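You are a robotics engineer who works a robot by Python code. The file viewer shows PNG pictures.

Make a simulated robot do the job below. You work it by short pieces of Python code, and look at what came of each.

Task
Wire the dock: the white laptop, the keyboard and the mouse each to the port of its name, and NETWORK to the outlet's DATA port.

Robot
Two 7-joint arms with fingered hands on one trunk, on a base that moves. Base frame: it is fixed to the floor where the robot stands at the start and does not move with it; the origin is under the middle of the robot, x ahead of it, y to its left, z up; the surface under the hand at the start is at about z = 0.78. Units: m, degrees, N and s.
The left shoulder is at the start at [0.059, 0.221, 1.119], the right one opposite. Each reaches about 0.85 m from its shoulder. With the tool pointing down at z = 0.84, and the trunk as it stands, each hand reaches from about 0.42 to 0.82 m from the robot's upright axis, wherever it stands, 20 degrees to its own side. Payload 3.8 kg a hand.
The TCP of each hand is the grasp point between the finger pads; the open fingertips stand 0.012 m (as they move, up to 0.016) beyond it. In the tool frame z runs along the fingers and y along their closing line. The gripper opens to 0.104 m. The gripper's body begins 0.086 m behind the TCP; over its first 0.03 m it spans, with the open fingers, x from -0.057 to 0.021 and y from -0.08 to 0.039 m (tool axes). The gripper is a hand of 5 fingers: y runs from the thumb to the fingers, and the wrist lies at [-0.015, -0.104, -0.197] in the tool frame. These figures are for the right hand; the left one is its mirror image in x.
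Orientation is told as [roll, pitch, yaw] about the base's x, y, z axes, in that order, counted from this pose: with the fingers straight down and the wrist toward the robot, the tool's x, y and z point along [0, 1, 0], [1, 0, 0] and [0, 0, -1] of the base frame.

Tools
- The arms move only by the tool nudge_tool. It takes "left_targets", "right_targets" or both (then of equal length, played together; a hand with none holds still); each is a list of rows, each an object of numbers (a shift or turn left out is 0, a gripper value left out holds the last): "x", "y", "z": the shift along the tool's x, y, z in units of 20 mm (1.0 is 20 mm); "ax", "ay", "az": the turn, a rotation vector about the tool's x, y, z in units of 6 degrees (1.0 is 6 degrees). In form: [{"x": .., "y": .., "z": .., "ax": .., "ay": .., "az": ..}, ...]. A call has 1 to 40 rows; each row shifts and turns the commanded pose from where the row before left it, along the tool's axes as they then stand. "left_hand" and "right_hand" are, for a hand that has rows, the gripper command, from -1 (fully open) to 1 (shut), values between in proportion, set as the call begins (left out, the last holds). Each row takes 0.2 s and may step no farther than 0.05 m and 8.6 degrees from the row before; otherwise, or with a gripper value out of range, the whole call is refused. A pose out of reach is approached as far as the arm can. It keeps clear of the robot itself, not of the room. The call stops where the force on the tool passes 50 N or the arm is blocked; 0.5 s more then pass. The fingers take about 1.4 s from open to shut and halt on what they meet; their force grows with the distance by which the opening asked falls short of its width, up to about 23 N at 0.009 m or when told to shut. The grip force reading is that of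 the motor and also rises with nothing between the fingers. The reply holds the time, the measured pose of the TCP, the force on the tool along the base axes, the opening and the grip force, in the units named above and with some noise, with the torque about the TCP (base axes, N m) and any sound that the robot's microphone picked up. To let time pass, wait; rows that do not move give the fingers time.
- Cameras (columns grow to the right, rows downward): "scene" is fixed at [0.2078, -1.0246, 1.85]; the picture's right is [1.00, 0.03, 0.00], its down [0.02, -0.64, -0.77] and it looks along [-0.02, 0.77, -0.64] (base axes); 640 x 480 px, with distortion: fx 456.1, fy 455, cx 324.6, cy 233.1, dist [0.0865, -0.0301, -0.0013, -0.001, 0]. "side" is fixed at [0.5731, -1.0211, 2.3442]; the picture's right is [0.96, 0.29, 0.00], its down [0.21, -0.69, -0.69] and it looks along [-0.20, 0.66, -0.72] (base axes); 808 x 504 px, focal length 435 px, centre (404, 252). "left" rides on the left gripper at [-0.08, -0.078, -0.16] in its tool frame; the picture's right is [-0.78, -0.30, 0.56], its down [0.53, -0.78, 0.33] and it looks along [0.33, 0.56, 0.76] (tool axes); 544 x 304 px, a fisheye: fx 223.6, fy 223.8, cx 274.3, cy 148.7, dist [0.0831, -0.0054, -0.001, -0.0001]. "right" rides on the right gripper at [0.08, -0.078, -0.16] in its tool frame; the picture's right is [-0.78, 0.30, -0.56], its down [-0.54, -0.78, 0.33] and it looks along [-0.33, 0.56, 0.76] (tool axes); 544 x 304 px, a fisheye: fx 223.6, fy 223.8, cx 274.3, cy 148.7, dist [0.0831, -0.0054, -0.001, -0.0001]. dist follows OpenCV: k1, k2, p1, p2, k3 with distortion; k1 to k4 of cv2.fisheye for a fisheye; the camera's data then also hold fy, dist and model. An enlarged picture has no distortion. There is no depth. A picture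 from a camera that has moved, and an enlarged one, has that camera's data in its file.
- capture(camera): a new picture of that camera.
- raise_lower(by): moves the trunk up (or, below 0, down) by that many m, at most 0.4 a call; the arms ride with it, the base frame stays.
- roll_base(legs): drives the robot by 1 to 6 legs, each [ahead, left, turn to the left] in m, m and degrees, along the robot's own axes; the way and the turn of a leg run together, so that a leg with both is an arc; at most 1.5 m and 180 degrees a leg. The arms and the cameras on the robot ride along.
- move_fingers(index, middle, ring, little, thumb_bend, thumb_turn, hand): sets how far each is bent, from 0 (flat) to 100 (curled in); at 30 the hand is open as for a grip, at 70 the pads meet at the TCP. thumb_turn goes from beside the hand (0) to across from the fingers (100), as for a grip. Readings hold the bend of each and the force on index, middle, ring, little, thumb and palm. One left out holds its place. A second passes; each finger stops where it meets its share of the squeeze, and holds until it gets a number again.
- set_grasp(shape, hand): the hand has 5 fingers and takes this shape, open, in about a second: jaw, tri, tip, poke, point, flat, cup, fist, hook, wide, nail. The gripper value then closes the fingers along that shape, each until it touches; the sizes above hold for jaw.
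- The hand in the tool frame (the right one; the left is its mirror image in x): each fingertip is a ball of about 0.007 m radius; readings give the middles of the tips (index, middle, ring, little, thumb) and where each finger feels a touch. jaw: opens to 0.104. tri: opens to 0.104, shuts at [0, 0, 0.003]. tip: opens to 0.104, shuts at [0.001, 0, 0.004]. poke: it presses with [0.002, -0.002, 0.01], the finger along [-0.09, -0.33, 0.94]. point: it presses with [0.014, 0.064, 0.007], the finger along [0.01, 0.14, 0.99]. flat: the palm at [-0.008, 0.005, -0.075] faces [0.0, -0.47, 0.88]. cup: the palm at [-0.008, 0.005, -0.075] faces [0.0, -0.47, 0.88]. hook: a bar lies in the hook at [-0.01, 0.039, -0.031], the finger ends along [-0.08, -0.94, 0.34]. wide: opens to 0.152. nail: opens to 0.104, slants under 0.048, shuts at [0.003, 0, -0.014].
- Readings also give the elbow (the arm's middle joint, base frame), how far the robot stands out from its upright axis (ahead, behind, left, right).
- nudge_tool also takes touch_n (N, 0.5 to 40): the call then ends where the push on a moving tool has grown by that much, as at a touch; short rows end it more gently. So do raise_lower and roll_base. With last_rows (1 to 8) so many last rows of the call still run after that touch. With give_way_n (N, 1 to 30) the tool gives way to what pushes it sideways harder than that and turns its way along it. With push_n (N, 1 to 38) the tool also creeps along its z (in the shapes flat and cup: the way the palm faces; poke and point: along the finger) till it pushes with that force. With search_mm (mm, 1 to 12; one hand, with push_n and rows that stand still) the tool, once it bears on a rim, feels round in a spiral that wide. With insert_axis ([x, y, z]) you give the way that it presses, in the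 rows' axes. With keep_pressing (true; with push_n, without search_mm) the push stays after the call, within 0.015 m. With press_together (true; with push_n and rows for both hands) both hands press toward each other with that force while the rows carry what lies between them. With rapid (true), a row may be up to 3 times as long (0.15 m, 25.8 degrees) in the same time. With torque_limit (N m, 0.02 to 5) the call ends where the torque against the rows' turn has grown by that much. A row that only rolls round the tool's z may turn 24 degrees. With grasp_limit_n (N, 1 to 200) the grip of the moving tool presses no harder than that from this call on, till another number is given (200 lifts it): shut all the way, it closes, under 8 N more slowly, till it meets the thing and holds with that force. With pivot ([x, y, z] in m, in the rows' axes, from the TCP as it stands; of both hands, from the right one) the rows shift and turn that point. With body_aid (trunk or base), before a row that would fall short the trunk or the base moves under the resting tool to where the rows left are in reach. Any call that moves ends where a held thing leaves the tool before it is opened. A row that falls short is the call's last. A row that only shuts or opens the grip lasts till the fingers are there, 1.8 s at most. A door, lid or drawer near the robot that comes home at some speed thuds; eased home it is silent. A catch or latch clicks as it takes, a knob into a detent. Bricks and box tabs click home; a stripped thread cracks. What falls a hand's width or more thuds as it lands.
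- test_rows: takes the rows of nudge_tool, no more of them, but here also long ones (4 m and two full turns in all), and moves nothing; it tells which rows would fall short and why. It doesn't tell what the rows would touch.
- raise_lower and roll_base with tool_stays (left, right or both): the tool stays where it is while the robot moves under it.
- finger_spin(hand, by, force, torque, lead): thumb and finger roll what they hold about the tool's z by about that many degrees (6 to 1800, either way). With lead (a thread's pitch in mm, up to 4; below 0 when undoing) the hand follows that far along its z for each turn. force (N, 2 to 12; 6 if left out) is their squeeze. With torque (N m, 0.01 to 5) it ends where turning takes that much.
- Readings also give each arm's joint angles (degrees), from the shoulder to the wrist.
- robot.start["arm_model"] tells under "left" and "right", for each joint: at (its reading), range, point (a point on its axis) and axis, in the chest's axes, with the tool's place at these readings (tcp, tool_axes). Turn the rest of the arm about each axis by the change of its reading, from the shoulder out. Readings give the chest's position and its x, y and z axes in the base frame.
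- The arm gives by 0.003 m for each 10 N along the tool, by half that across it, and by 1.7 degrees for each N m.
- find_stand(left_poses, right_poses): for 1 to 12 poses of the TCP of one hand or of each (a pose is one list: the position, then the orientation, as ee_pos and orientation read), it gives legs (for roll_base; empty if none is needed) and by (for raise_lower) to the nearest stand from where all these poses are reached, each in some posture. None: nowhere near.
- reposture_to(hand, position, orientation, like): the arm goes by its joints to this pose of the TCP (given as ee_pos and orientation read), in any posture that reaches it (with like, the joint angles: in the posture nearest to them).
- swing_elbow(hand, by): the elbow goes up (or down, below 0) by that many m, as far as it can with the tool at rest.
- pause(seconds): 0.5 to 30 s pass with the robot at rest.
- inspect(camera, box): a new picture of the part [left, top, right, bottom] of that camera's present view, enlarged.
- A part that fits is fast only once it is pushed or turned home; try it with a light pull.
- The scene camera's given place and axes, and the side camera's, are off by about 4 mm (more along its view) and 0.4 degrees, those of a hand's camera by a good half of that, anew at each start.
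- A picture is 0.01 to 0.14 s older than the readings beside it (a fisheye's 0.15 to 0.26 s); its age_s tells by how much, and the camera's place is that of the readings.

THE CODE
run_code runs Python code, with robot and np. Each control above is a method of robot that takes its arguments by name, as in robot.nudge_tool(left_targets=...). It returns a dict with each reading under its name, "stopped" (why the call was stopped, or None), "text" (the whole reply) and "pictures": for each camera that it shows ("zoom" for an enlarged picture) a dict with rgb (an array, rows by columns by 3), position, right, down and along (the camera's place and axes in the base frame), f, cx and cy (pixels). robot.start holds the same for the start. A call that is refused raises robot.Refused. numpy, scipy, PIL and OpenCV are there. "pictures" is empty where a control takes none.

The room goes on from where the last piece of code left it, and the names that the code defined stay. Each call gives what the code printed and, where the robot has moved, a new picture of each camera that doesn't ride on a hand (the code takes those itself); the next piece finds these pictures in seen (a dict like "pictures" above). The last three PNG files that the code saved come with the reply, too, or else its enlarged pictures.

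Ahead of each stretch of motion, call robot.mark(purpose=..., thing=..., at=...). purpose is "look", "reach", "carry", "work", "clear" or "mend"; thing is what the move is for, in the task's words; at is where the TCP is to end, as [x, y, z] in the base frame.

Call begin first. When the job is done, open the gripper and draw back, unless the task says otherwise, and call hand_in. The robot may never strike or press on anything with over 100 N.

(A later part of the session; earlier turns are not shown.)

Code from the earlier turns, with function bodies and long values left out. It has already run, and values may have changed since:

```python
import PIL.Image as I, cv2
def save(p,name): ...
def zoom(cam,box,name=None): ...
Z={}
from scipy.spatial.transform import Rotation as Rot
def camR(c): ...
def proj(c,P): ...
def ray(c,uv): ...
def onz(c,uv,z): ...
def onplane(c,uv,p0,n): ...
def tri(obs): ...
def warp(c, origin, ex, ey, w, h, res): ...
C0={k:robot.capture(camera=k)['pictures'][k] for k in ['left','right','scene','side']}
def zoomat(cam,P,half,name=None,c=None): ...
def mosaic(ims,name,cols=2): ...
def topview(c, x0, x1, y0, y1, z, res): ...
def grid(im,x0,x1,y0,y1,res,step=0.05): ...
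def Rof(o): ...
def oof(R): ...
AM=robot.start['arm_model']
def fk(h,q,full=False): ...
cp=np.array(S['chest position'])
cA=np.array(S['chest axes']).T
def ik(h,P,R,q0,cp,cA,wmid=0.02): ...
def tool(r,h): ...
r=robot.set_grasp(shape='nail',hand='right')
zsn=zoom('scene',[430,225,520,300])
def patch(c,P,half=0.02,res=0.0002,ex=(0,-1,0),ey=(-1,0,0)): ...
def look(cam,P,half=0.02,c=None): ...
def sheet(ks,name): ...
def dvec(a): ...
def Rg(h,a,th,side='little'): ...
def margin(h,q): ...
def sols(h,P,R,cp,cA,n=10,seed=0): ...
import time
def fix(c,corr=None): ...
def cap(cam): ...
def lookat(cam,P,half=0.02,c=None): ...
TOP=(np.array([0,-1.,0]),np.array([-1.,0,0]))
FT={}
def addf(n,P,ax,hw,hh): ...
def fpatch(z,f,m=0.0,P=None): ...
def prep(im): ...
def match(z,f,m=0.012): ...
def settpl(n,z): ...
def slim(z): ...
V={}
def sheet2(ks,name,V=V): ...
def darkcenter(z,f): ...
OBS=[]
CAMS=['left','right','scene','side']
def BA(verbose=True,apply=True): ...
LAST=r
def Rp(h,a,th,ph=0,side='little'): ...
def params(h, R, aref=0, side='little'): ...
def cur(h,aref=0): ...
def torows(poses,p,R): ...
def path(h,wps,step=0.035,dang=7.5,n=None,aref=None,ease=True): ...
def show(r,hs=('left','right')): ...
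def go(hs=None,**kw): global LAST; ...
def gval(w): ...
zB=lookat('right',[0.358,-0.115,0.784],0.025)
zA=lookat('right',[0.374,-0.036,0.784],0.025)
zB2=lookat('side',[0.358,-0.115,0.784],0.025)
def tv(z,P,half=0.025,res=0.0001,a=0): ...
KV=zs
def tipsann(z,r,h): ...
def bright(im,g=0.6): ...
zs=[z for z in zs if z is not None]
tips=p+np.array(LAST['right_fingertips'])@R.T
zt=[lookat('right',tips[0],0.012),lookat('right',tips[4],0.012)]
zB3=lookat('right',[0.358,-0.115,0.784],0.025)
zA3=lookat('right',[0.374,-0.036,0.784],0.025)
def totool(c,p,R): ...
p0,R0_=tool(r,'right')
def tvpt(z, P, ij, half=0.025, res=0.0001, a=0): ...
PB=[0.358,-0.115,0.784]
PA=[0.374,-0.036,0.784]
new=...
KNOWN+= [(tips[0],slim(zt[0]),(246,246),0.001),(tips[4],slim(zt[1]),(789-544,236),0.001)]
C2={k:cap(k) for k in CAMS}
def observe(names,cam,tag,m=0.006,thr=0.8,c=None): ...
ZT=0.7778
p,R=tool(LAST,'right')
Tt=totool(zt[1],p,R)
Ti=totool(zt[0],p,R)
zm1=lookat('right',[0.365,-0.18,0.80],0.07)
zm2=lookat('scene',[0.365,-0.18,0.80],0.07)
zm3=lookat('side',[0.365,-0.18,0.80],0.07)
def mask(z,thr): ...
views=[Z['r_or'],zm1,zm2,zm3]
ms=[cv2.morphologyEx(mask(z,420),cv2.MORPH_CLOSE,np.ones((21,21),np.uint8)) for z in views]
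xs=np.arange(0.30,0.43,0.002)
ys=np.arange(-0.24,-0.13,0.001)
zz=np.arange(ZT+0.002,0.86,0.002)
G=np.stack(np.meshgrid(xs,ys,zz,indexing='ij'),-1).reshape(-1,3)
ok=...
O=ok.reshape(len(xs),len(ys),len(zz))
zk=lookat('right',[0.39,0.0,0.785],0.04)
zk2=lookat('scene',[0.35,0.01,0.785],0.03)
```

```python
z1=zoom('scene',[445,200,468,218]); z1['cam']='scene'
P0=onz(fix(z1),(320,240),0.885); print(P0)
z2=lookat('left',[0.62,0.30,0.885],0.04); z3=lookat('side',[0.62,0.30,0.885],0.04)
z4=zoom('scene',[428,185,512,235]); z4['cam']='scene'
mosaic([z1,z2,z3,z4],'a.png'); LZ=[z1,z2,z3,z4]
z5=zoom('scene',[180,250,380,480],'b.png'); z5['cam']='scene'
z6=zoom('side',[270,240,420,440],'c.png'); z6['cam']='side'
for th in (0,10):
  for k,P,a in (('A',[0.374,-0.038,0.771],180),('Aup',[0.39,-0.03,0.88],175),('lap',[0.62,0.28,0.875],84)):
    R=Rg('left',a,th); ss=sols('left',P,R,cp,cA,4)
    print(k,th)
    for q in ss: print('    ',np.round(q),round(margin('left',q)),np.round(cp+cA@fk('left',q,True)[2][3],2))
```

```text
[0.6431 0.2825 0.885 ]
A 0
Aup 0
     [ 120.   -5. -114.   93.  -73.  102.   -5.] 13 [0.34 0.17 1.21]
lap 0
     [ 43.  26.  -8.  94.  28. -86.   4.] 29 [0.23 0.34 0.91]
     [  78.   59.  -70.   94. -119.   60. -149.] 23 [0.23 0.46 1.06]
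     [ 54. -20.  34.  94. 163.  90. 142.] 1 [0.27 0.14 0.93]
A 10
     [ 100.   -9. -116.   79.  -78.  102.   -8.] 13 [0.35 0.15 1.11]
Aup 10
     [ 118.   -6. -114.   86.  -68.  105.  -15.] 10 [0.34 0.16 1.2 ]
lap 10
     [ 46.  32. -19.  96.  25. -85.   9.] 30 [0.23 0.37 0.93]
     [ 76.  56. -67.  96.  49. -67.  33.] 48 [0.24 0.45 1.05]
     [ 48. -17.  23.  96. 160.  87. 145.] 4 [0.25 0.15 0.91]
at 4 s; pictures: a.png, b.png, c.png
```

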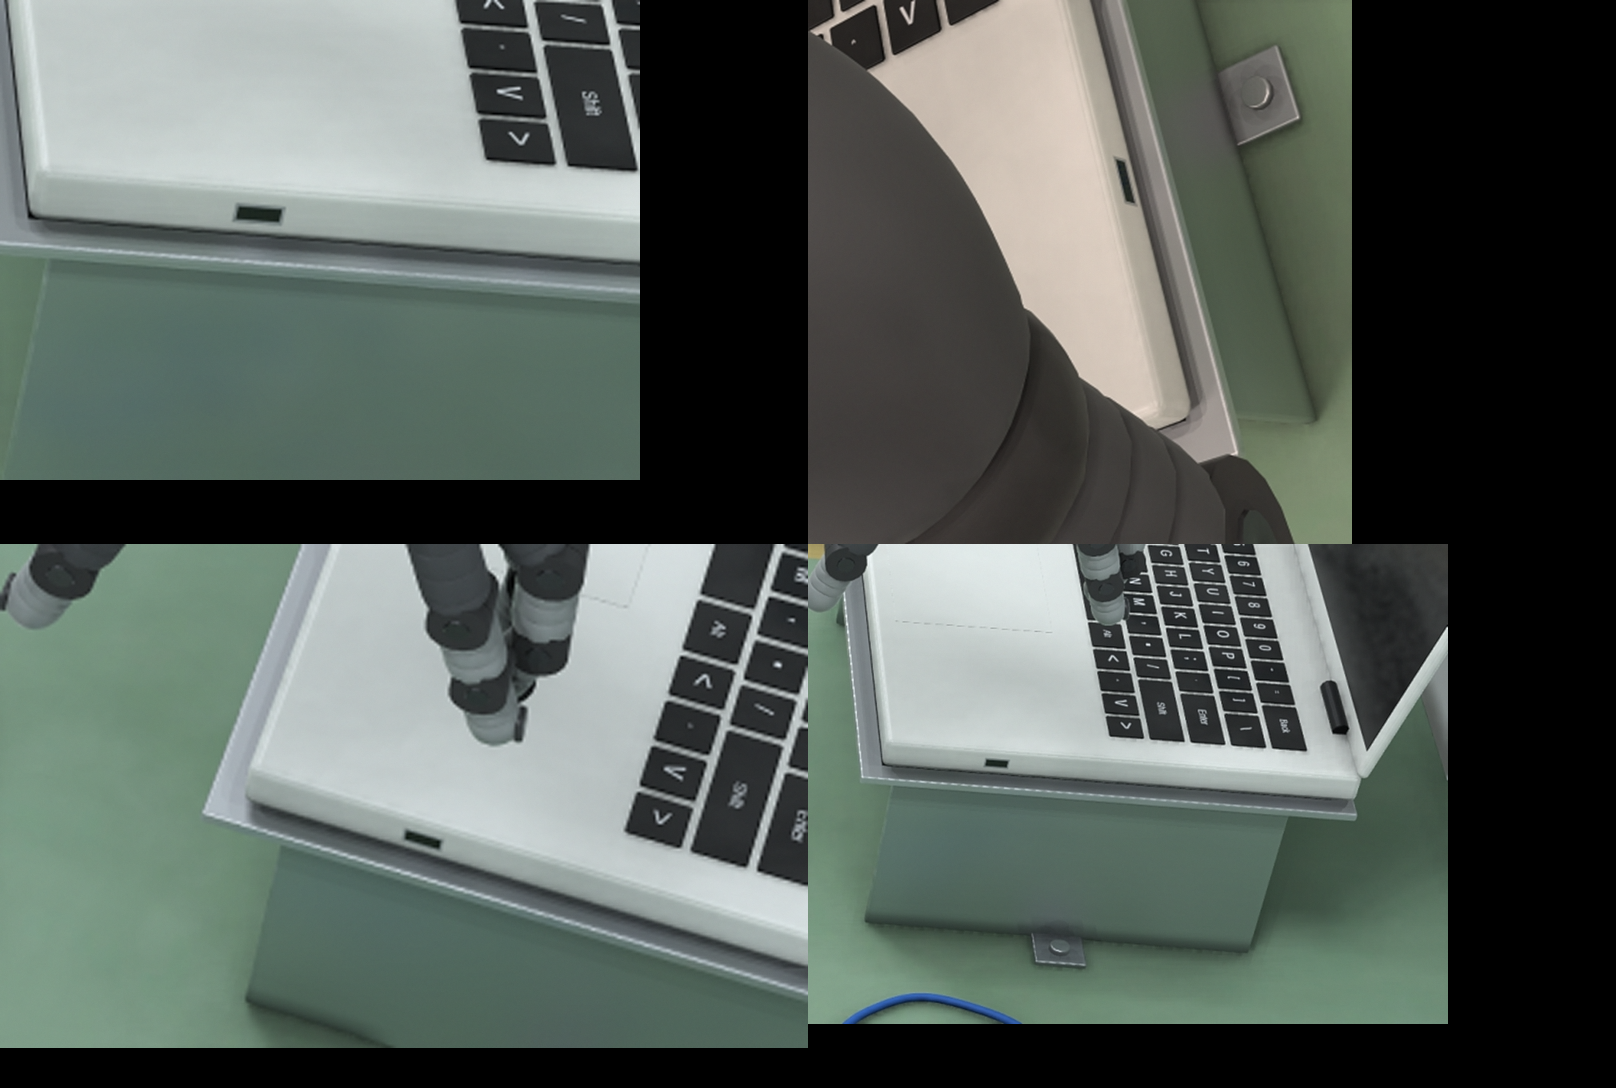

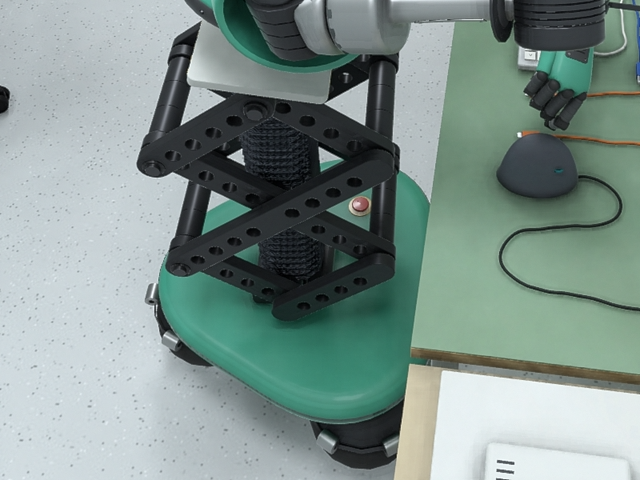

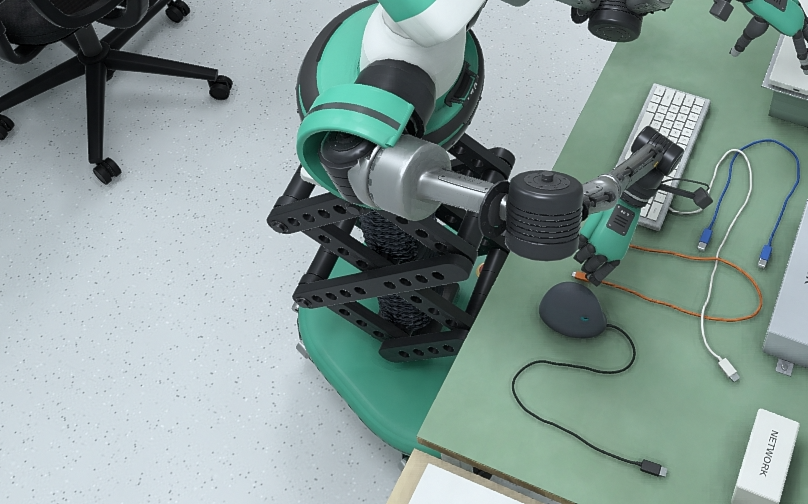

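```python
Pl,e=tri([(fix(LZ[0]),(259,214)),(fix(LZ[1]),(1125-808,181)),(fix(LZ[2]),(423,839-544))]); print(Pl,e)
zf=fix(LZ[3])
for zt_ in (Pl[2]-0.007,):
    a_=onz(zf,(862-808,777-544),zt_); b_=onz(zf,(1355-808,815-544),zt_); print(a_,b_,np.degrees(np.arctan2(*(b_-a_)[[1,0]])))
    a_=onz(zf,(883-808,766-544),zt_); b_=onz(zf,(1352-808,799-544),zt_); print(a_,b_,np.degrees(np.arctan2(*(b_-a_)[[1,0]])))
def chest(x,y,hd,dz=0):
    Rz=Rot.from_euler('z',hd,degrees=True).as_matrix()
    return Rz@(cp-[0.003,0.0008,0])+[x,y,dz],Rz@cA
def RA(h,a,th=0): return Rg(h,a,th,'index')
def evalstand(h,T,st,q0,pr=True):
    c,A=chest(*st); out=[]
    for k,P,R in T:
        q,e=ik(h,P,R,q0,c,A); out.append((k,q,e))
        if pr: print('   ',k,np.round(q),round(margin(h,q)) if e<0.05 else 'X')
    return out
TR=[('A',[0.374,-0.038,0.771],RA('right',180)),('lap0',Pl+[-0.005,-0.06,-0.01],RA('right',84)),('lap',Pl+[0,-0.017,-0.011],RA('right',84))]
q0=np.array([60,45,-45,90,50,-70,0.])
for st in [(0,0,0,0),(0.02,0.12,0,0),(0.02,0.2,0,0),(0,0.1,20,0),(0.02,0.2,15,0)]:
    print(st); evalstand('right',TR,st,q0)
TL=[('B',[0.36,-0.093,0.771],RA('left',180)),('dL',[0.648,-0.033,0.805],RA('left',-5.8)),('wh',[0.61,-0.207,0.771],RA('left',-42)),('bk',[0.53,-0.385,0.771],RA('left',0)),('dM',[0.652,0.017,0.805],RA('left',-5.8)),('b1',[0.61,0.006,0.771],RA('left',-96)),('b2',[0.533,0.01,0.771],RA('left',-96)),('dN',[0.636,-0.132,0.805],RA('left',-5.8)),('DA',[0.632,-0.371,0.805],RA('left',-5.8))]
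for st in [(-0.02,-0.35,-30,0),(-0.03,-0.32,-45,0),(-0.03,-0.42,-20,0),(-0.03,-0.35,-30,0.1),(-0.03,-0.45,0,0)]:
    print(st); evalstand('left',TL,st,q0)
```

```text
[0.626  0.277  0.8962] [0.3 0.2 0.2]
[0.5662 0.2744 0.8892] [0.7824 0.2517 0.8892] -5.988639286243315
[0.5771 0.2831 0.8892] [0.7843 0.2637 0.8892] -5.355717498796872
(0, 0, 0, 0)
    A [ 52.  48. -64. 118.  77. -61. -33.] 26
    lap0 [ 95. -23. -90.  37.  50. -70.  73.] X
    lap [ 94. -23. -90.  39.  48. -66.  76.] X
(0.02, 0.12, 0, 0)
    A [ 37.  69. -49. 123.  91. -58. -52.] 21
    lap0 [ 95.   2. -90.  70.  50. -79.  79.] 25
    lap [ 94.  -8. -89.  58.  48. -78.  76.] 15
(0.02, 0.2, 0, 0)
    A [ 21.  79. -33. 119. 104. -58. -68.] 25
    lap0 [ 95.  17. -90.  85.  50. -79.  78.] 36
    lap [ 95.   9. -90.  76.  49. -79.  78.] 32
(0, 0.1, 20, 0)
    A [ 44. 100. -70. 133. 108. -31. -57.] 11
    lap0 [ 82.  26. -72.  87.  36. -92.  79.] 23
    lap [ 87.  19. -77.  77.  39. -90.  81.] 25
(0.02, 0.2, 15, 0)
    A [ 64. 108. -90. 127. 122. -41. -82.] 17
    lap0 [ 73.  36. -64. 101.  34. -94.  73.] 21
    lap [ 79.  30. -70.  94.  36. -93.  77.] 22
(-0.02, -0.35, -30, 0)
    B [  78.  129. -109.  124.  129.  -46.  -96.] 18
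    dL [ 42.  76. -40.  84.  46. -99. 117.] 16
    wh [ 48.  69. -54. 105.  36. -94. 111.] 21
    bk [  97.   33. -111.   83.   84. -103.  170.] 2
    dM [ 32.  79. -31.  81.  47. -94. 112.] 21
    b1 [ -4. 119. -48.  97. 107.   5.  24.] 28
    b2 [  4. 126. -63. 112. 121.  16.   7.] 21
    dN [  59.   68.  -57.   88.   47. -108.  128.] 7
    DA [  94.   32. -101.   63.   71. -106.  146.] 9
(-0.03, -0.32, -45, 0)
    B [  72.  144. -116.  126.  142.  -41. -110.] 3
    dL [ 14. 108. -42.  91.  77. -75. 132.] 39
    wh [ 13.  93. -31. 111.  49. -83. 126.] 32
    bk [  75.   54.  -82.   92.   71. -115.  172.] X
    dM [ 17. 110. -51.  87.  79. -68. 126.] 37
    b1 [ 19. 122. -82. 101. 102.  12.  30.] 25
    b2 [  9. 129. -87. 114. 113.  28.  22.] 18
    dN [-15. 109. -10.  96.  80. -81. 143.] 29
    DA [  88.   53.  -92.   75.   68. -110.  150.] 5
(-0.03, -0.42, -20, 0)
    B [  80.  116. -104.  112.  131.  -55. -100.] 31
    dL [  46.   52.  -22.   69.   17. -101.   94.] 14
    wh [ 48.  59. -49.  97.  29. -91.  97.] 24
    bk [  39.  -21.    6.   81.  -61. -115.   93.] 0
    dM [ 43.  39.   5.  63.  -8. -97.  76.] 18
    b1 [ -3.  58.  24.  81.  62. -56.  -7.] 59
    b2 [ 42. 107. -73.  98.  96. -13.   9.] 40
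    dN [  63.   56.  -56.   76.   37. -105.  115.] 10
    DA [  83.   25.  -81.   57.   50. -110.  133.] 5
(-0.03, -0.35, -30, 0.1)
    B [  78.  111. -123.  110.  142.  -33. -113.] 22
    dL [ 31.  59. -27.  70.  29. -93. 113.] 22
    wh [ 35.  57. -47.  90.  23. -86. 109.] 29
    bk [  61.   27.  -71.   67.   44. -111.  157.] 4
    dM [ 26.  60. -19.  66.  27. -89. 106.] 26
    b1 [ 14.  94. -55.  83.  47.  -6.  63.] 53
    b2 [  55.  103. -102.   98.   -8.  -10.  115.] 44
    dN [  43.   55.  -42.   75.   32. -100.  124.] 15
    DA [  56.    5.  -14.   44.  -20. -107.  116.] 8
(-0.03, -0.45, 0, 0)
    B [ 19.  81. -26.  99. 116. -70. -89.] 45
    dL [ 84.  24. -71.  30.  35. -84.  93.] 28
    wh [ 59.  28. -51.  76.  15. -89.  80.] 26
    bk [  85.    3.  -94.   57.   59. -109.  144.] 6
    dM [ 86.  19. -64.  11.  29. -74.  84.] X
    b1 [ 51.  48. -29.  60.  62. -55. -14.] 58
    b2 [ 33.  66. -28.  82.  70. -48.  -3.] 62
    dN [ 80.  22. -70.  45.  33. -96. 104.] 19
    DA [ 87. -17. -74.  11.  34. -93. 113.] X
at 4 s; pictures: none, as the robot has not moved
```

```python
AMn={h:dict(a=np.array([np.array(a)/np.linalg.norm(a) for a in AM[h]['axis']]),p=np.array(AM[h]['point']),at=np.radians(AM[h]['at']),rg=np.radians(AM[h]['range']),tcp=np.array(AM[h]['tcp']),T=np.array(AM[h]['tool_axes']).T) for h in AM}
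for h in AMn:
    AMn[h]['K']=np.array([[[0,-a[2],a[1]],[a[2],0,-a[0]],[-a[1],a[0],0]] for a in AMn[h]['a']]); AMn[h]['K2']=AMn[h]['K']@AMn[h]['K']
E3=np.eye(3)
def fkj(h,q):
    m=AMn[h]; d=q-m['at']; Ri=E3+np.sin(d)[:,None,None]*m['K']+(1-np.cos(d))[:,None,None]*m['K2']
    R=E3;t=np.zeros(3);ax=np.empty((7,3));pt=np.empty((7,3))
    for i in range(7):
        ax[i]=R@m['a'][i]; pt[i]=R@m['p'][i]+t; R=R@Ri[i]; t=pt[i]-R@m['p'][i]
    p=R@m['tcp']+t
    return p,R@m['T'],np.vstack([np.cross(ax,p-pt).T,ax.T*0.3]),pt
def ik2(h,P,R,q0,c,A,it=40):
    m=AMn[h]; Pc=A.T@(np.array(P)-c); Rc=A.T@R; q=np.radians(q0).copy(); lo,hi=m['rg'].T
    for k in range(it):
        p,r,J,_=fkj(h,q); M=Rc@r.T; w=cv2.Rodrigues(M)[0].ravel(); e=np.r_[Pc-p,w*0.3]
        Jp=J.T@np.linalg.inv(J@J.T+1e-4*np.eye(6)); g=np.exp(-(q-lo)/0.3)-np.exp(-(hi-q)/0.3); g/=max(np.abs(g).max(),0.05)
        dq=Jp@e+(np.eye(7)-Jp@J)@g*(0.25 if k<it-15 else 0.06 if k<it-4 else 0); s=np.abs(dq).max()
        q=np.clip(q+dq*min(1,0.4/(s+1e-9)),lo,hi)
    p,r,J,pt=fkj(h,q); e=np.linalg.norm(Pc-p)+0.3*np.linalg.norm(cv2.Rodrigues(Rc@r.T)[0])
    return np.degrees(q),e,c+A@pt[3]
def mg(h,T,st):
    c,A=chest(*st); o=[]
    for k,P,R in T:
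        q,e,el=ik2(h,P,R,q0,c,A); o.append(min(margin(h,q),q[3]-35) if e<0.002 else -e*300)
    return np.array(o)
def clear(x,y): return (0.231+0.0974*y-x)*0.995
t0=time.time(); res=[]
for hd in (0,-15,-30,-45):
  for y in (-0.35,-0.45,-0.55,-0.65):
    for dz in (-0.05,0.05,0.15):
        x=0.231+0.0974*y-0.235; st=(round(x,3),y,hd,dz); o=mg('left',TL,st); res.append((o.min(),st,np.round(o)))
res.sort(key=lambda t:-t[0]); print([t[0] for t in TL])
for t in res[:14]: print(t[1],t[2])
print(time.time()-t0)
```

```text
['B', 'dL', 'wh', 'bk', 'dM', 'b1', 'b2', 'dN', 'DA']
(-0.048, -0.45, -45, 0.05) [34. 35. 41.  4. 26. 32. 33. 43.  7.]
(-0.058, -0.55, -45, -0.05) [ 3. 22. 27. 15.  4.  5. 27. 35.  9.]
(-0.058, -0.55, -30, -0.05) [18. 17. 46.  0. -0. 12. 30. 23.  2.]
(-0.048, -0.45, -30, -0.05) [14. 23. 31. -1. 28. 39. 22. 13. -4.]
(-0.048, -0.45, -45, -0.05) [-5. 35. 32. -4. 34. 27. 21. 36.  0.]
(-0.048, -0.45, -30, 0.15) [-6. 10. 45.  5. -5. 13. 34. 24. 12.]
(-0.038, -0.35, -45, 0.05) [27. 43. 39. -6. 43. 33. 19. 26. -1.]
(-0.058, -0.55, -15, -0.05) [30. -2. 36. -2. -8.  5. 32. 19.  1.]
(-0.048, -0.45, -30, 0.05) [24. 29. 39. -9. 20. 33. 39. 23.  1.]
(-0.038, -0.35, -15, 0.05) [32. 19. 26. -5. 18. 46. 45. 10. -9.]
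(-0.038, -0.35, -45, -0.05) [-10.  36.  30.  -5.  35.  19.   9.  30.  -3.]
(-0.058, -0.55, -30, 0.05) [ 20.   5.  54.   4.  -2. -10.  22.  29.   9.]
(-0.048, -0.45, -15, 0.15) [ 40.  -3.  30.  12. -10.   2.  30.   1.  -9.]
(-0.048, -0.45, -15, 0.05) [ 25.  11.  35. -14.  -0.  26.  47.  19.   0.]
9.341175079345703
at 4 s; pictures: none, as the robot has not moved
```

```python
za=zoom('scene',[290,395,410,480]); zb=zoom('side',[320,385,440,460]); zc=zoom('scene',[330,60,480,200]); zd=zoom('side',[430,40,610,240])
mosaic([bright(z['rgb'],0.7) for z in (za,zb,zc,zd)],'a.png')
c=cap('right'); ze=zoom('right',[240,220,400,304]); zf_=zoom('right',[280,30,400,150])
mosaic([bright(ze['rgb']),bright(zf_['rgb'])],'b.png')
z5f=fix(z5)
B2=(-0.45,0.45,-0.6,0.45)
I.fromarray(grid(topview(fix(C2['scene']),*B2,0.2,0.0012),*B2,0.0012,0.1)).save('c.png')
```

```text
at 4 s; pictures: a.png, b.png, c.png
```

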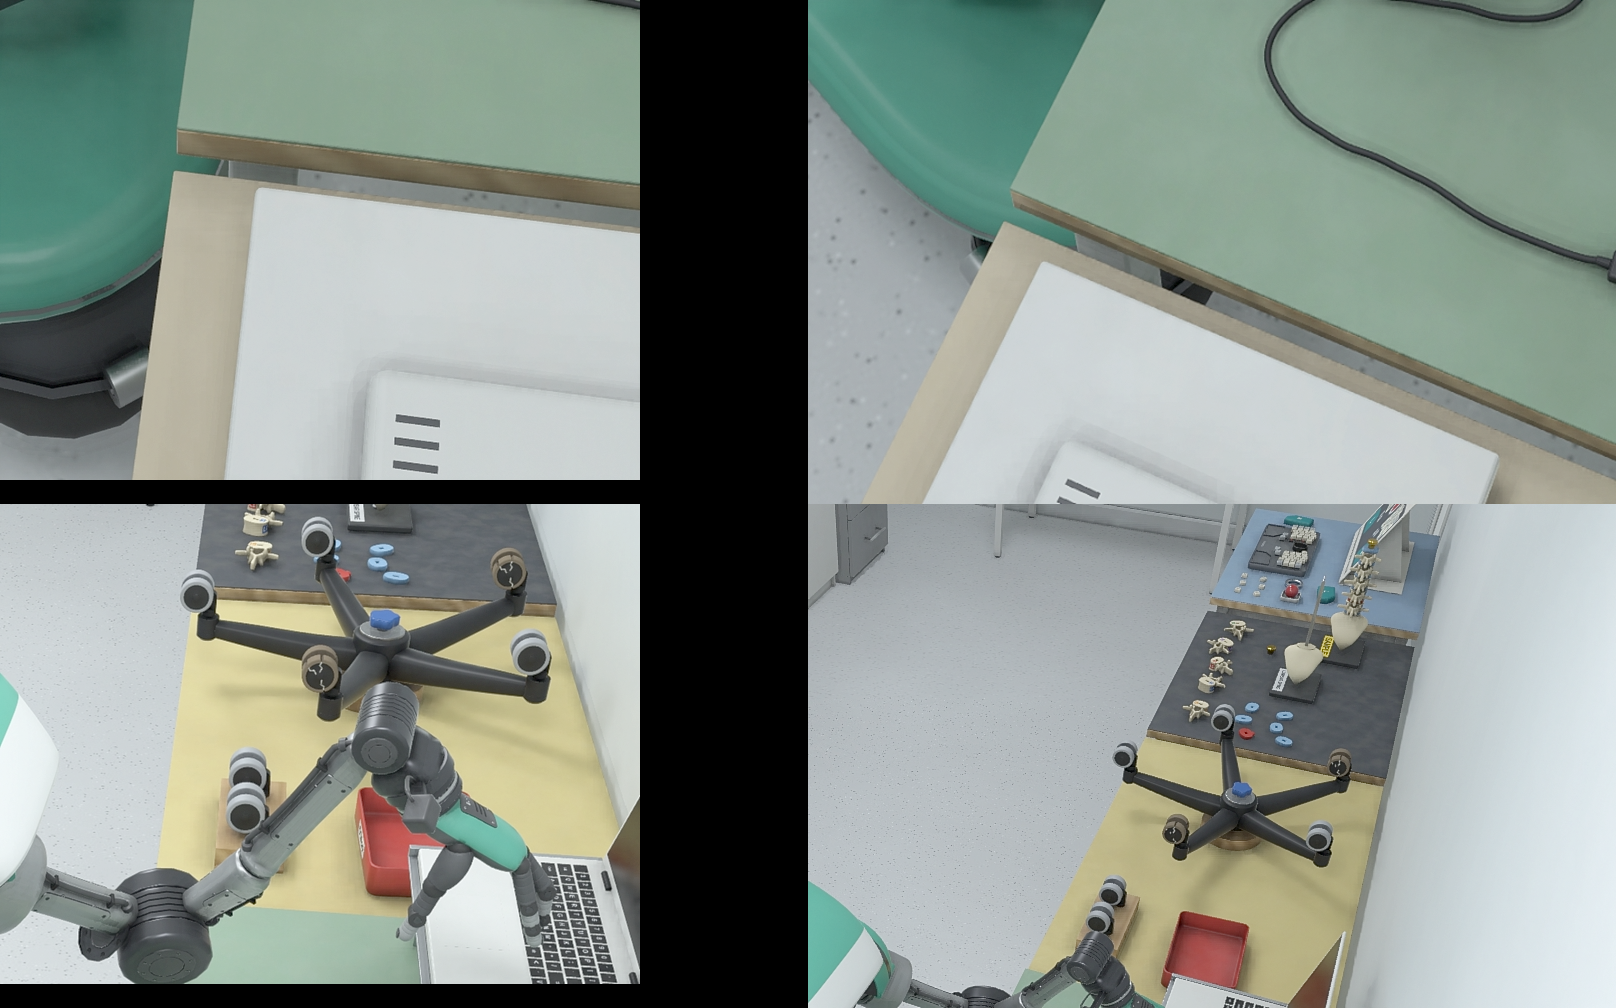

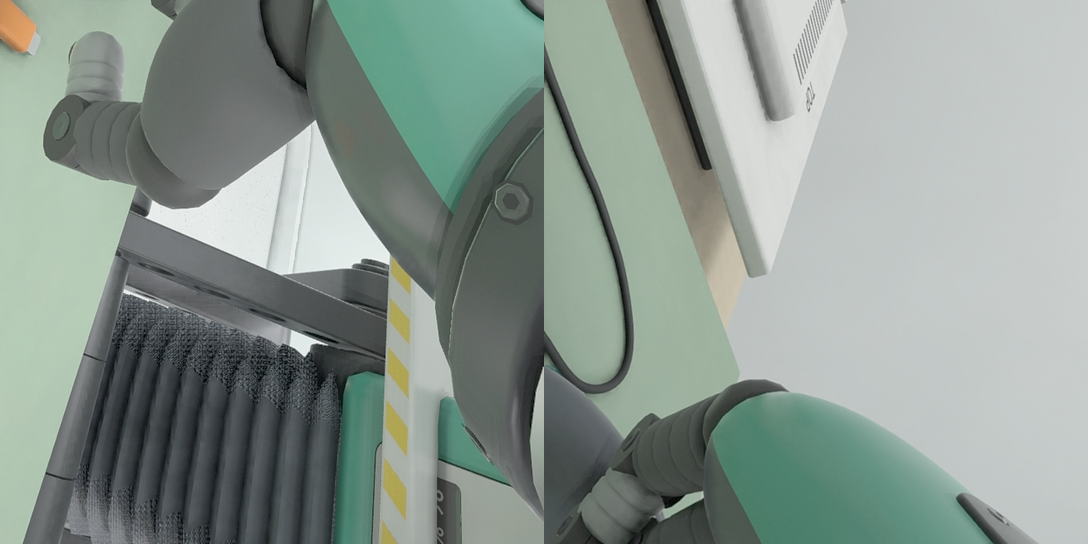

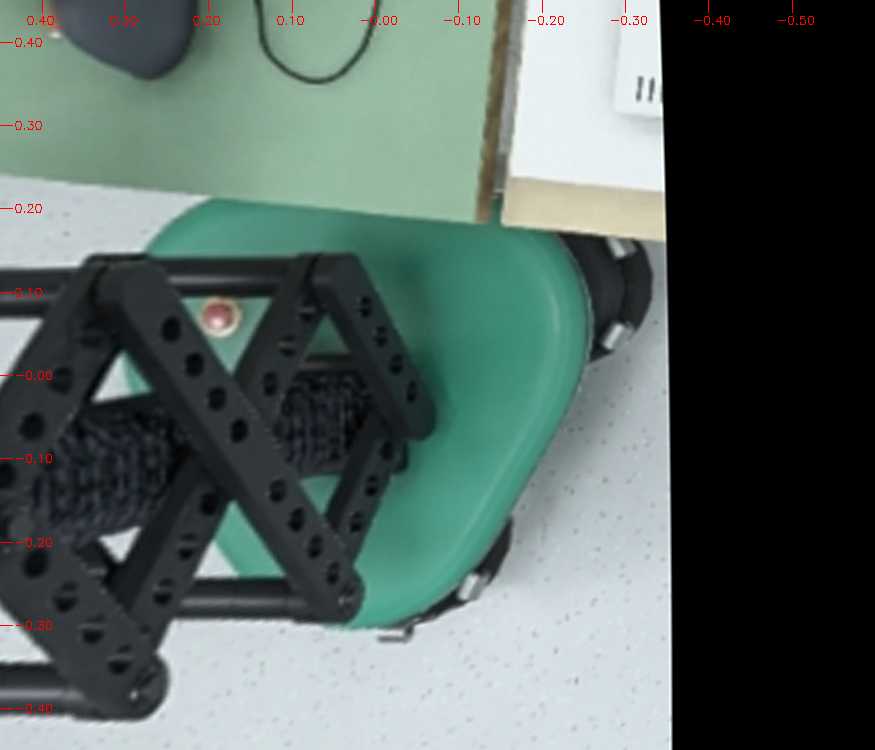

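```python
robot.mark(purpose='reach',thing='laptop cable plug (dock end)',at=[0.36,-0.1,0.79])
go(right_targets=path('right',[[0.364,-0.088,0.825,-180,21]],step=0.015))
LAST=robot.set_grasp(shape='tip',hand='right'); show(LAST,['right'])
go(right_targets=path('right',[[0.363,-0.096,0.812,-180,21]],n=4),right_hand=gval(0.046))
print(LAST['right_fingertips'])
p,R=tool(LAST,'right')
z1=lookat('right',p+R@[0,0.01,-0.015],0.045); z2=lookat('scene',p+R@[0,0.02,-0.02],0.05); z3=lookat('side',p+R@[0,0.02,-0.02],0.05)
mosaic([bright(tipsann(z,LAST,'right')) for z in (z1,z2,z3)],'a.png')
```

```text
t 5.1 stopped: None
right [ 0.3649 -0.0897  0.826 ] [-179.6   21.2    0.2] F [0.4, 1.1, -1.2] T [-0.02, 0.0, -0.04] open 0.0242 grip 0.1 ff [0.1, 0.1, 0.0, 0.0, 0.0, 0.0]
   q [115.3, 12.0, -123.4, 100.0, 112.0, -99.3, 160.6] tips [0.0026, 0.019, -0.0142] [0.003, -0.0196, -0.015]
   right joints allow a turn about the tool's z of: [40.0, -330.0]
   robot x, y, heading: [0.003, 0.0008, -0.1]
   chest position: [0.0211, -0.0001, 1.1261]
t 6.0 stopped: None
right [ 0.3652 -0.0897  0.8255] [-179.7   21.2    0. ] F [-0.1, -0.8, 0.1] T [0.02, -0.01, -0.01] open 0.1002 grip 0.0 ff [0.0, 0.0, 0.0, 0.0, 0.0, 0.1]
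   q [115.2, 12.0, -123.4, 99.9, 111.9, -99.2, 160.5] tips [0.0, 0.0563, 0.0029] [0.0008, -0.0584, 0.0029]
   robot x, y, heading: [0.003, 0.0008, -0.1]
   chest position: [0.0211, 0.0, 1.1261]
t 7.4 stopped: None
right [ 0.3625 -0.0947  0.8107] [179.9  20.8  -0. ] F [0.5, -0.6, 0.8] T [0.0, -0.04, 0.01] open 0.0408 grip 0.1 ff [0.0, 0.1, 0.0, 0.0, 0.0, 0.0]
   q [114.0, 12.7, -124.6, 100.5, 110.4, -97.6, 161.4] tips [0.0008, 0.0241, 0.0033] [0.0003, -0.0282, 0.0025]
   right joints allow a turn about the tool's z of: [30.0, -330.0]
   robot x, y, heading: [0.003, 0.0008, -0.1]
   chest position: [0.0211, -0.0001, 1.1261]
[[0.0008, 0.0241, 0.0033], [-0.0089, -0.0042, -0.0483], [-0.0258, -0.0072, -0.0559], [-0.0359, -0.0084, -0.0631], [0.0003, -0.0282, 0.0025]]
at 7 s; pictures: scene, side, a.png
```

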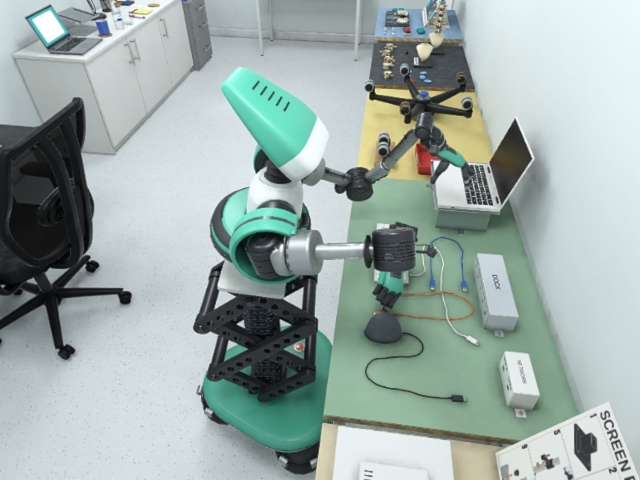

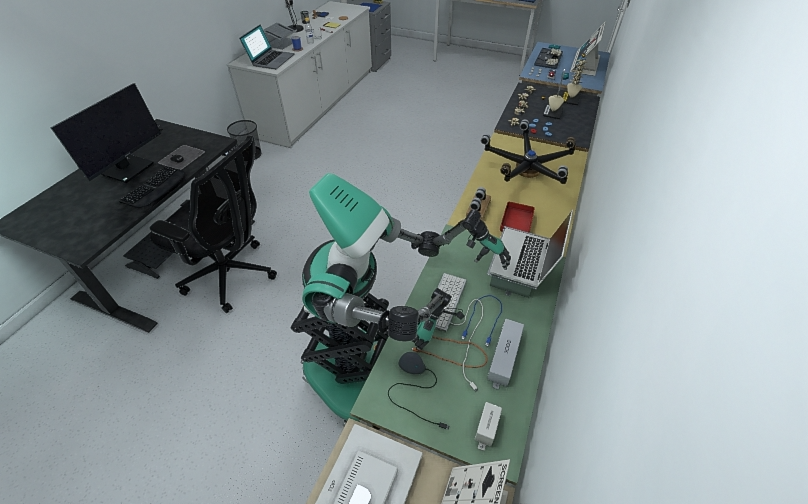

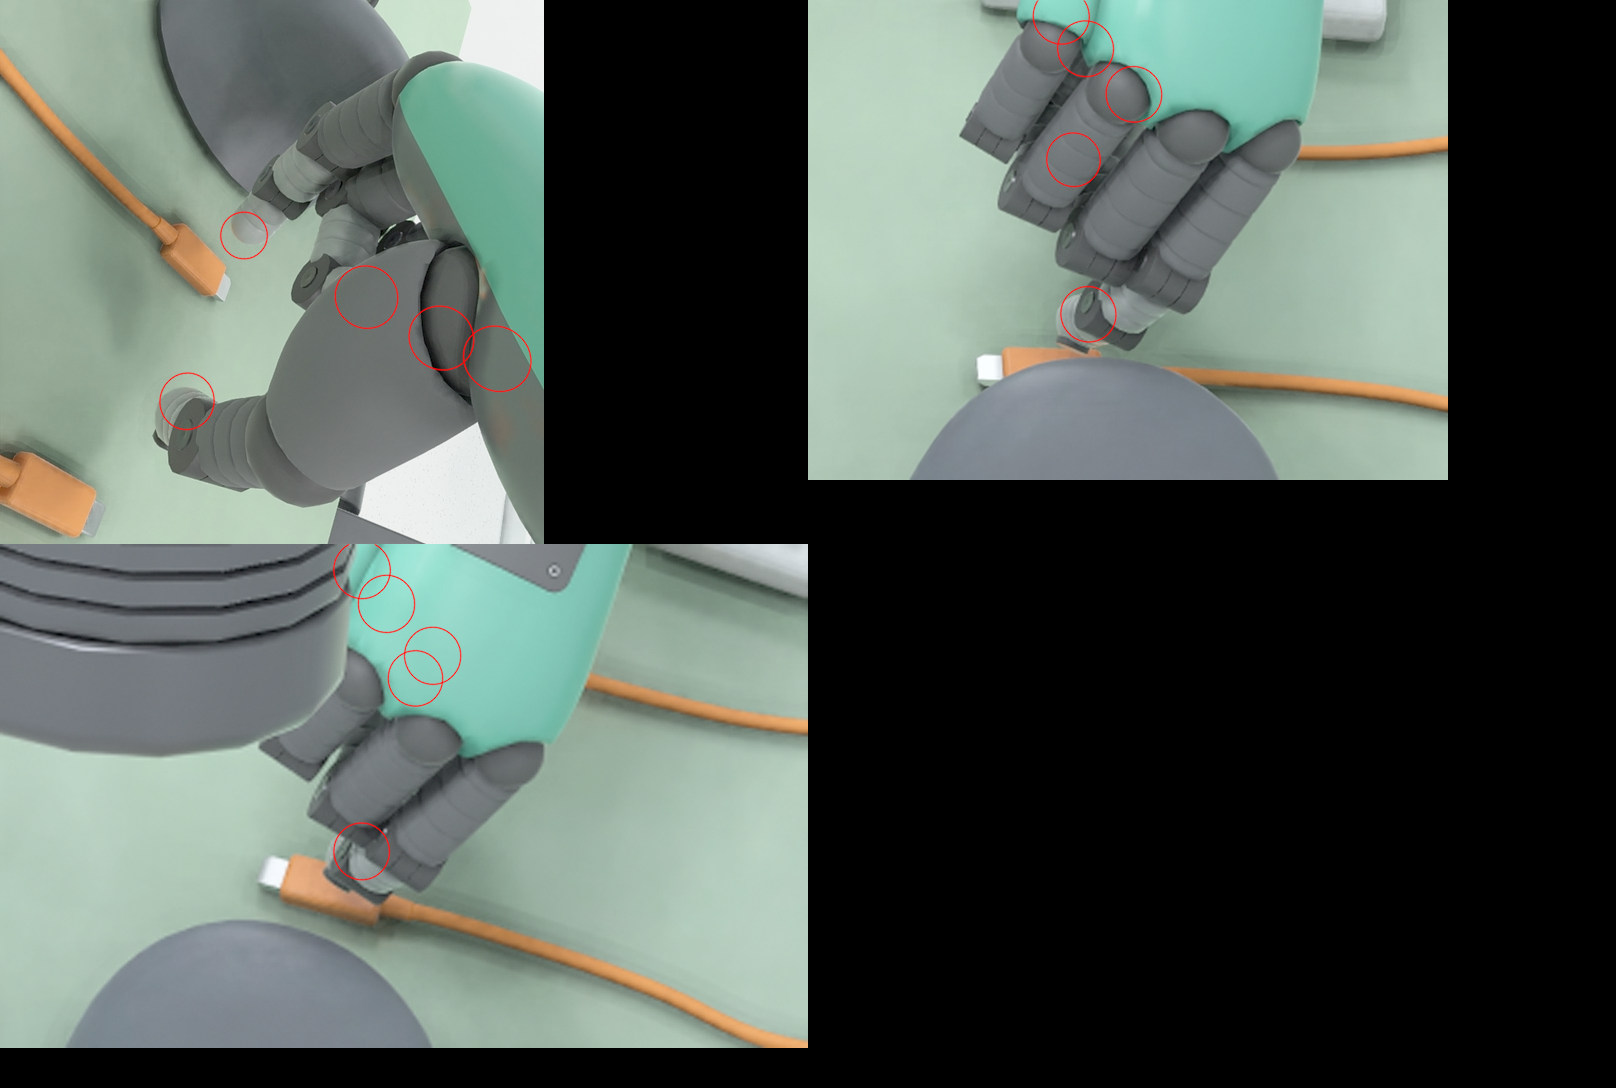

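```python
T1=totool(z1,p,R)
pip=onplane(T1,(317,123),[0.012,0,0],np.array([1.,0,0])); dip=onplane(T1,(264,184),[0.010,0,0],np.array([1.,0,0])); print(pip,dip, onplane(T1,(187,432),[0.011,0,0],np.array([1.,0,0])))
T2=totool(z2,p,R); print(tri([(T2,(1152-808,272)),(totool(z3,p,R),(388,835-544))]))
rr=robot.capture(camera='right'); print(rr.keys())
zB4=lookat('right',[0.355,-0.1163,0.7843],0.025); I.fromarray(tv(zB4,[0.355,-0.1163,0.7843])).save('a.png')
```

```text
[ 0.012   0.0386 -0.0391] [ 0.01    0.0287 -0.0173] [ 0.011  -0.0429 -0.0253]
(array([-0.0017,  0.0401, -0.0342]), array([1.2, 1.2]))
dict_keys(['stopped', 'text', 'taken', 'pictures'])
at 7 s; pictures: a.png
```

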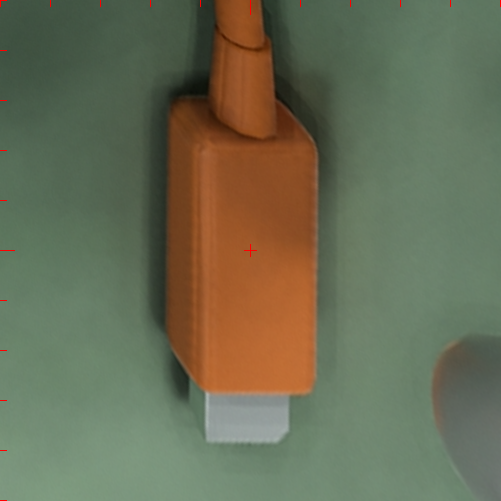

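```python
def lin(h,d,n):
    p,R=tool(LAST,h); t=R.T@np.array(d,float)/0.02/n
    return [dict(x=float(t[0]),y=float(t[1]),z=float(t[2])) for _ in range(n)]
def tipsb(h):
    p,R=tool(LAST,h); return p+np.array(LAST[h+'_fingertips'])[[0,4]]@R.T
robot.mark(purpose='reach',thing='laptop cable plug (dock end)',at=[0.357,-0.1065,0.788])
go(right_targets=path('right',[[0.3585,-0.106,0.801,-180,21],[0.357,-0.1062,0.7935,-180,21]],n=5)); print(tipsb('right'))
p,R=tool(LAST,'right')
z1=lookat('right',p+R@[0,0.01,-0.015],0.045); z3=lookat('side',p+R@[0,0.02,-0.02],0.05)
mosaic([bright(tipsann(z,LAST,'right')) for z in (z1,z3)],'a.png')
```

```text
t 8.7 stopped: None
right [ 0.3574 -0.1054  0.7936] [179.9  20.8  -0. ] F [1.1, 0.1, -0.7] T [0.0, -0.01, 0.04] open 0.0447 grip 0.1 ff [0.0, 0.0, 0.0, 0.0, 0.1, 0.0]
   q [112.6, 13.9, -126.2, 102.0, 108.3, -95.7, 162.0] tips [-0.0004, 0.0303, 0.0039] [0.0005, -0.0309, 0.0024]
   right joints allow a turn about the tool's z of: [30.0, -130.0]
   robot x, y, heading: [0.003, 0.0008, -0.1]
   chest position: [0.0211, -0.0001, 1.1261]
[[ 0.3556 -0.1357  0.7901]
 [ 0.3571 -0.0745  0.7912]]
at 9 s; pictures: scene, side, a.png
```

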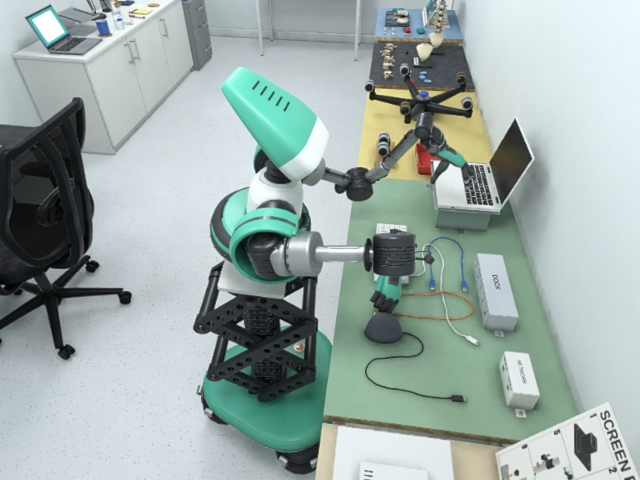

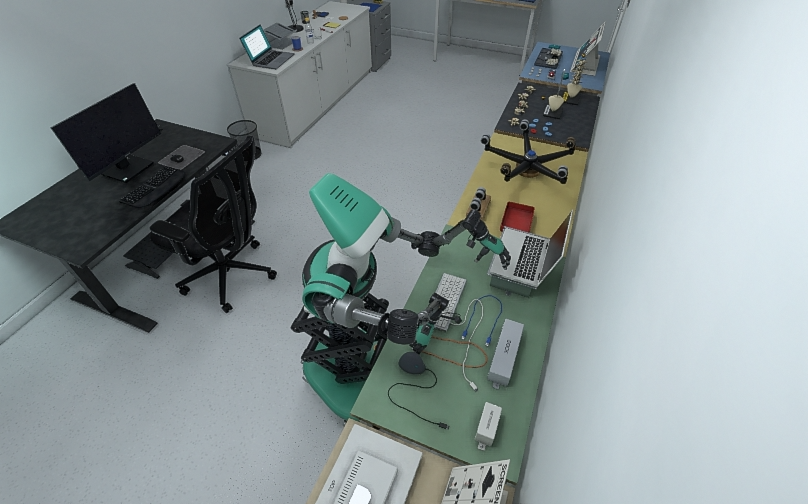

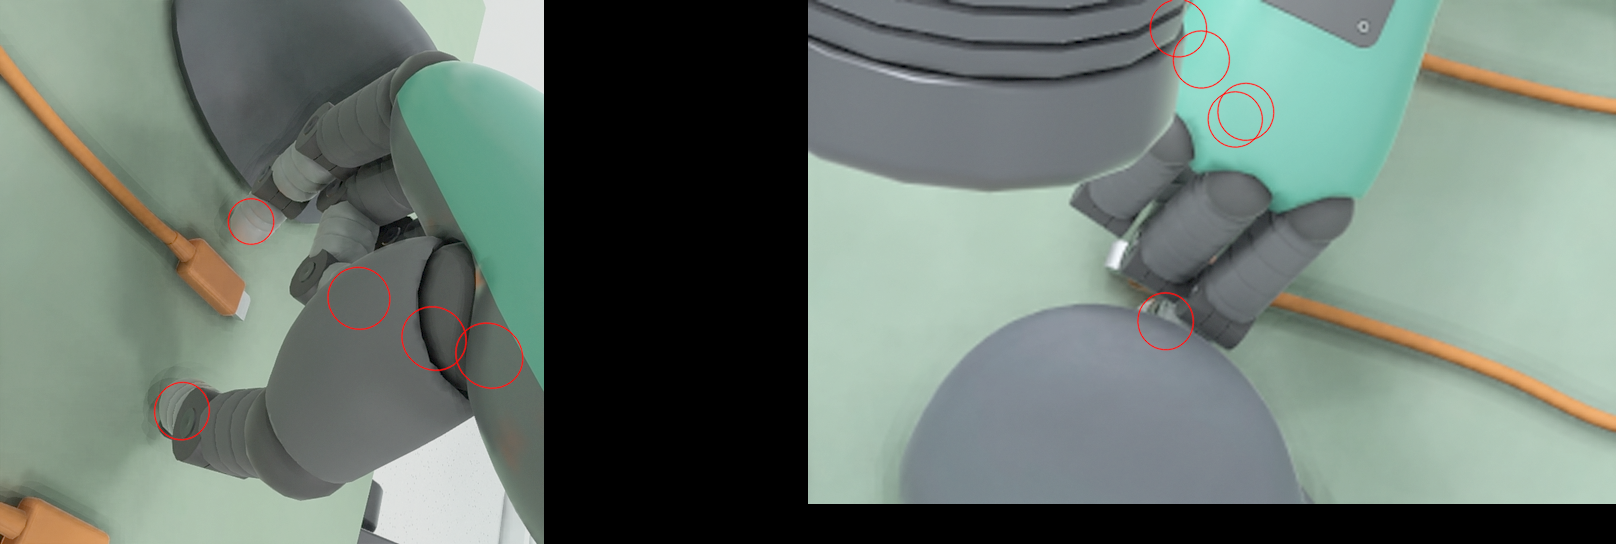

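```python
rows=lin('right',[0,0,-0.002],1)+lin('right',[0,0,-0.009],9)
go(right_targets=rows,touch_n=2.5); print(tipsb('right'))
```

```text
t 9.7 stopped: stopped in row 2 (right hand): the force on the tool changed by as much as was asked; the commanded pose now lies on the row's line, as far along as the tool got
right [ 0.3567 -0.1066  0.7919] [179.8  20.7  -0.1] F [0.0, -0.2, 1.0] T [-0.02, 0.03, -0.02] open 0.0449 grip 0.1 ff [1.0, 0.0, 0.0, 0.0, 0.1, 0.1]
   q [112.5, 13.8, -126.2, 101.9, 108.2, -95.7, 162.1] tips [-0.0004, 0.0303, 0.0039] [-0.0001, -0.0301, 0.0035]
   right_touch: [[0.0024, 0.0333, 0.0122], -, -, -, -]
   right joints allow a turn about the tool's z of: [30.0, -130.0]
   robot x, y, heading: [0.003, 0.0008, -0.1]
   chest position: [0.0211, 0.0, 1.1261]
   stopped in row 2 (right hand): the force on the tool changed by as much as was asked; the commanded pose now lies on the row's line, as far along as the tool got
[[ 0.3548 -0.1369  0.7883]
 [ 0.3555 -0.0765  0.7887]]
at 10 s; pictures: scene, side
```

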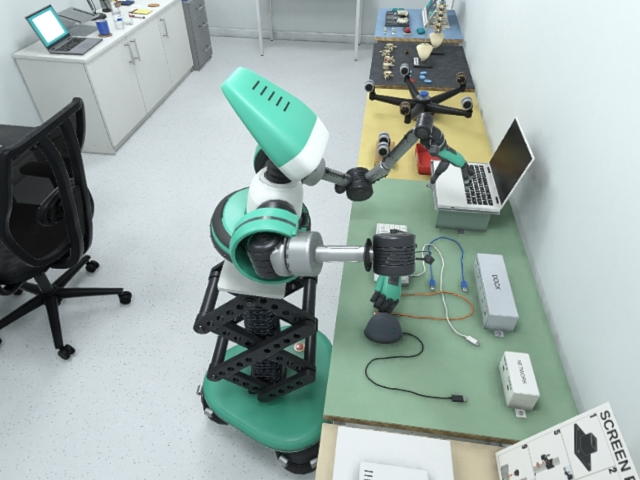

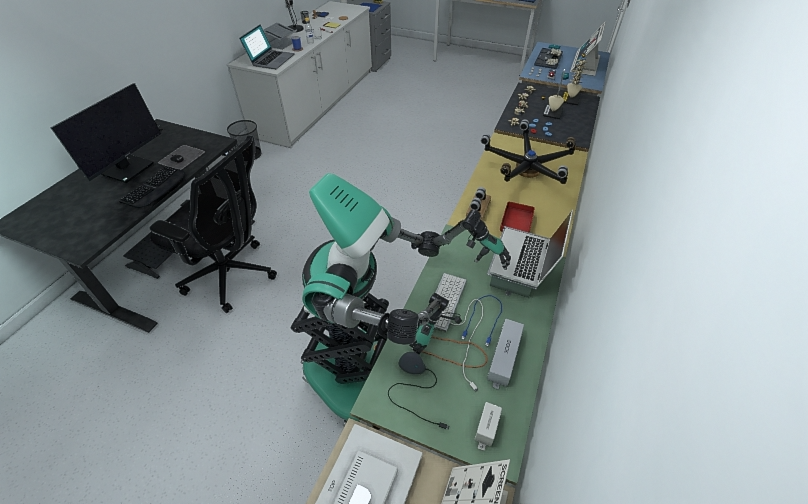

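```python
ZT=0.7798
robot.mark(purpose='reach',thing='laptop cable plug (dock end)',at=[0.357,-0.110,0.791])
rows=[{},{}]+lin('right',[0.0006,-0.005,-0.0006],3)+[{},{},{},{},{}]
go(right_targets=rows,right_hand=1,grasp_limit_n=6); print(tipsb('right'))
p,R=tool(LAST,'right')
z1=lookat('right',p+R@[0,0.0,0.0],0.025); z3=lookat('side',p+R@[0,0.0,0.0],0.04)
mosaic([bright(tipsann(z,LAST,'right')) for z in (z1,z3)],'a.png')
```

```text
t 12.1 stopped: None
right [ 0.357  -0.1131  0.7936] [179.8  20.7  -0.1] F [-0.8, -1.3, 5.1] T [0.03, -0.01, -0.03] open 0.0 grip 4.8 ff [8.0, 0.1, 0.0, 0.1, 6.3, 0.0]
   q [112.8, 14.8, -126.5, 102.6, 107.8, -95.7, 161.7] tips [0.002, 0.005, 0.0045] [-0.0005, -0.0155, 0.0035]
   left_mean force: [-0.16, -0.13, -0.16]
   right_mean force: [-0.06, -1.55, 5.27]
   right_touch: [[0.0017, 0.0011, 0.007], -, -, -, [0.0009, -0.011, 0.0074]]
   right joints allow a turn about the tool's z of: [30.0, -130.0]
   robot x, y, heading: [0.003, 0.0008, -0.1]
   chest position: [0.0207, -0.0002, 1.1262]
[[ 0.3573 -0.1181  0.7887]
 [ 0.3553 -0.0976  0.7905]]
at 12 s; pictures: scene, side, a.png
```

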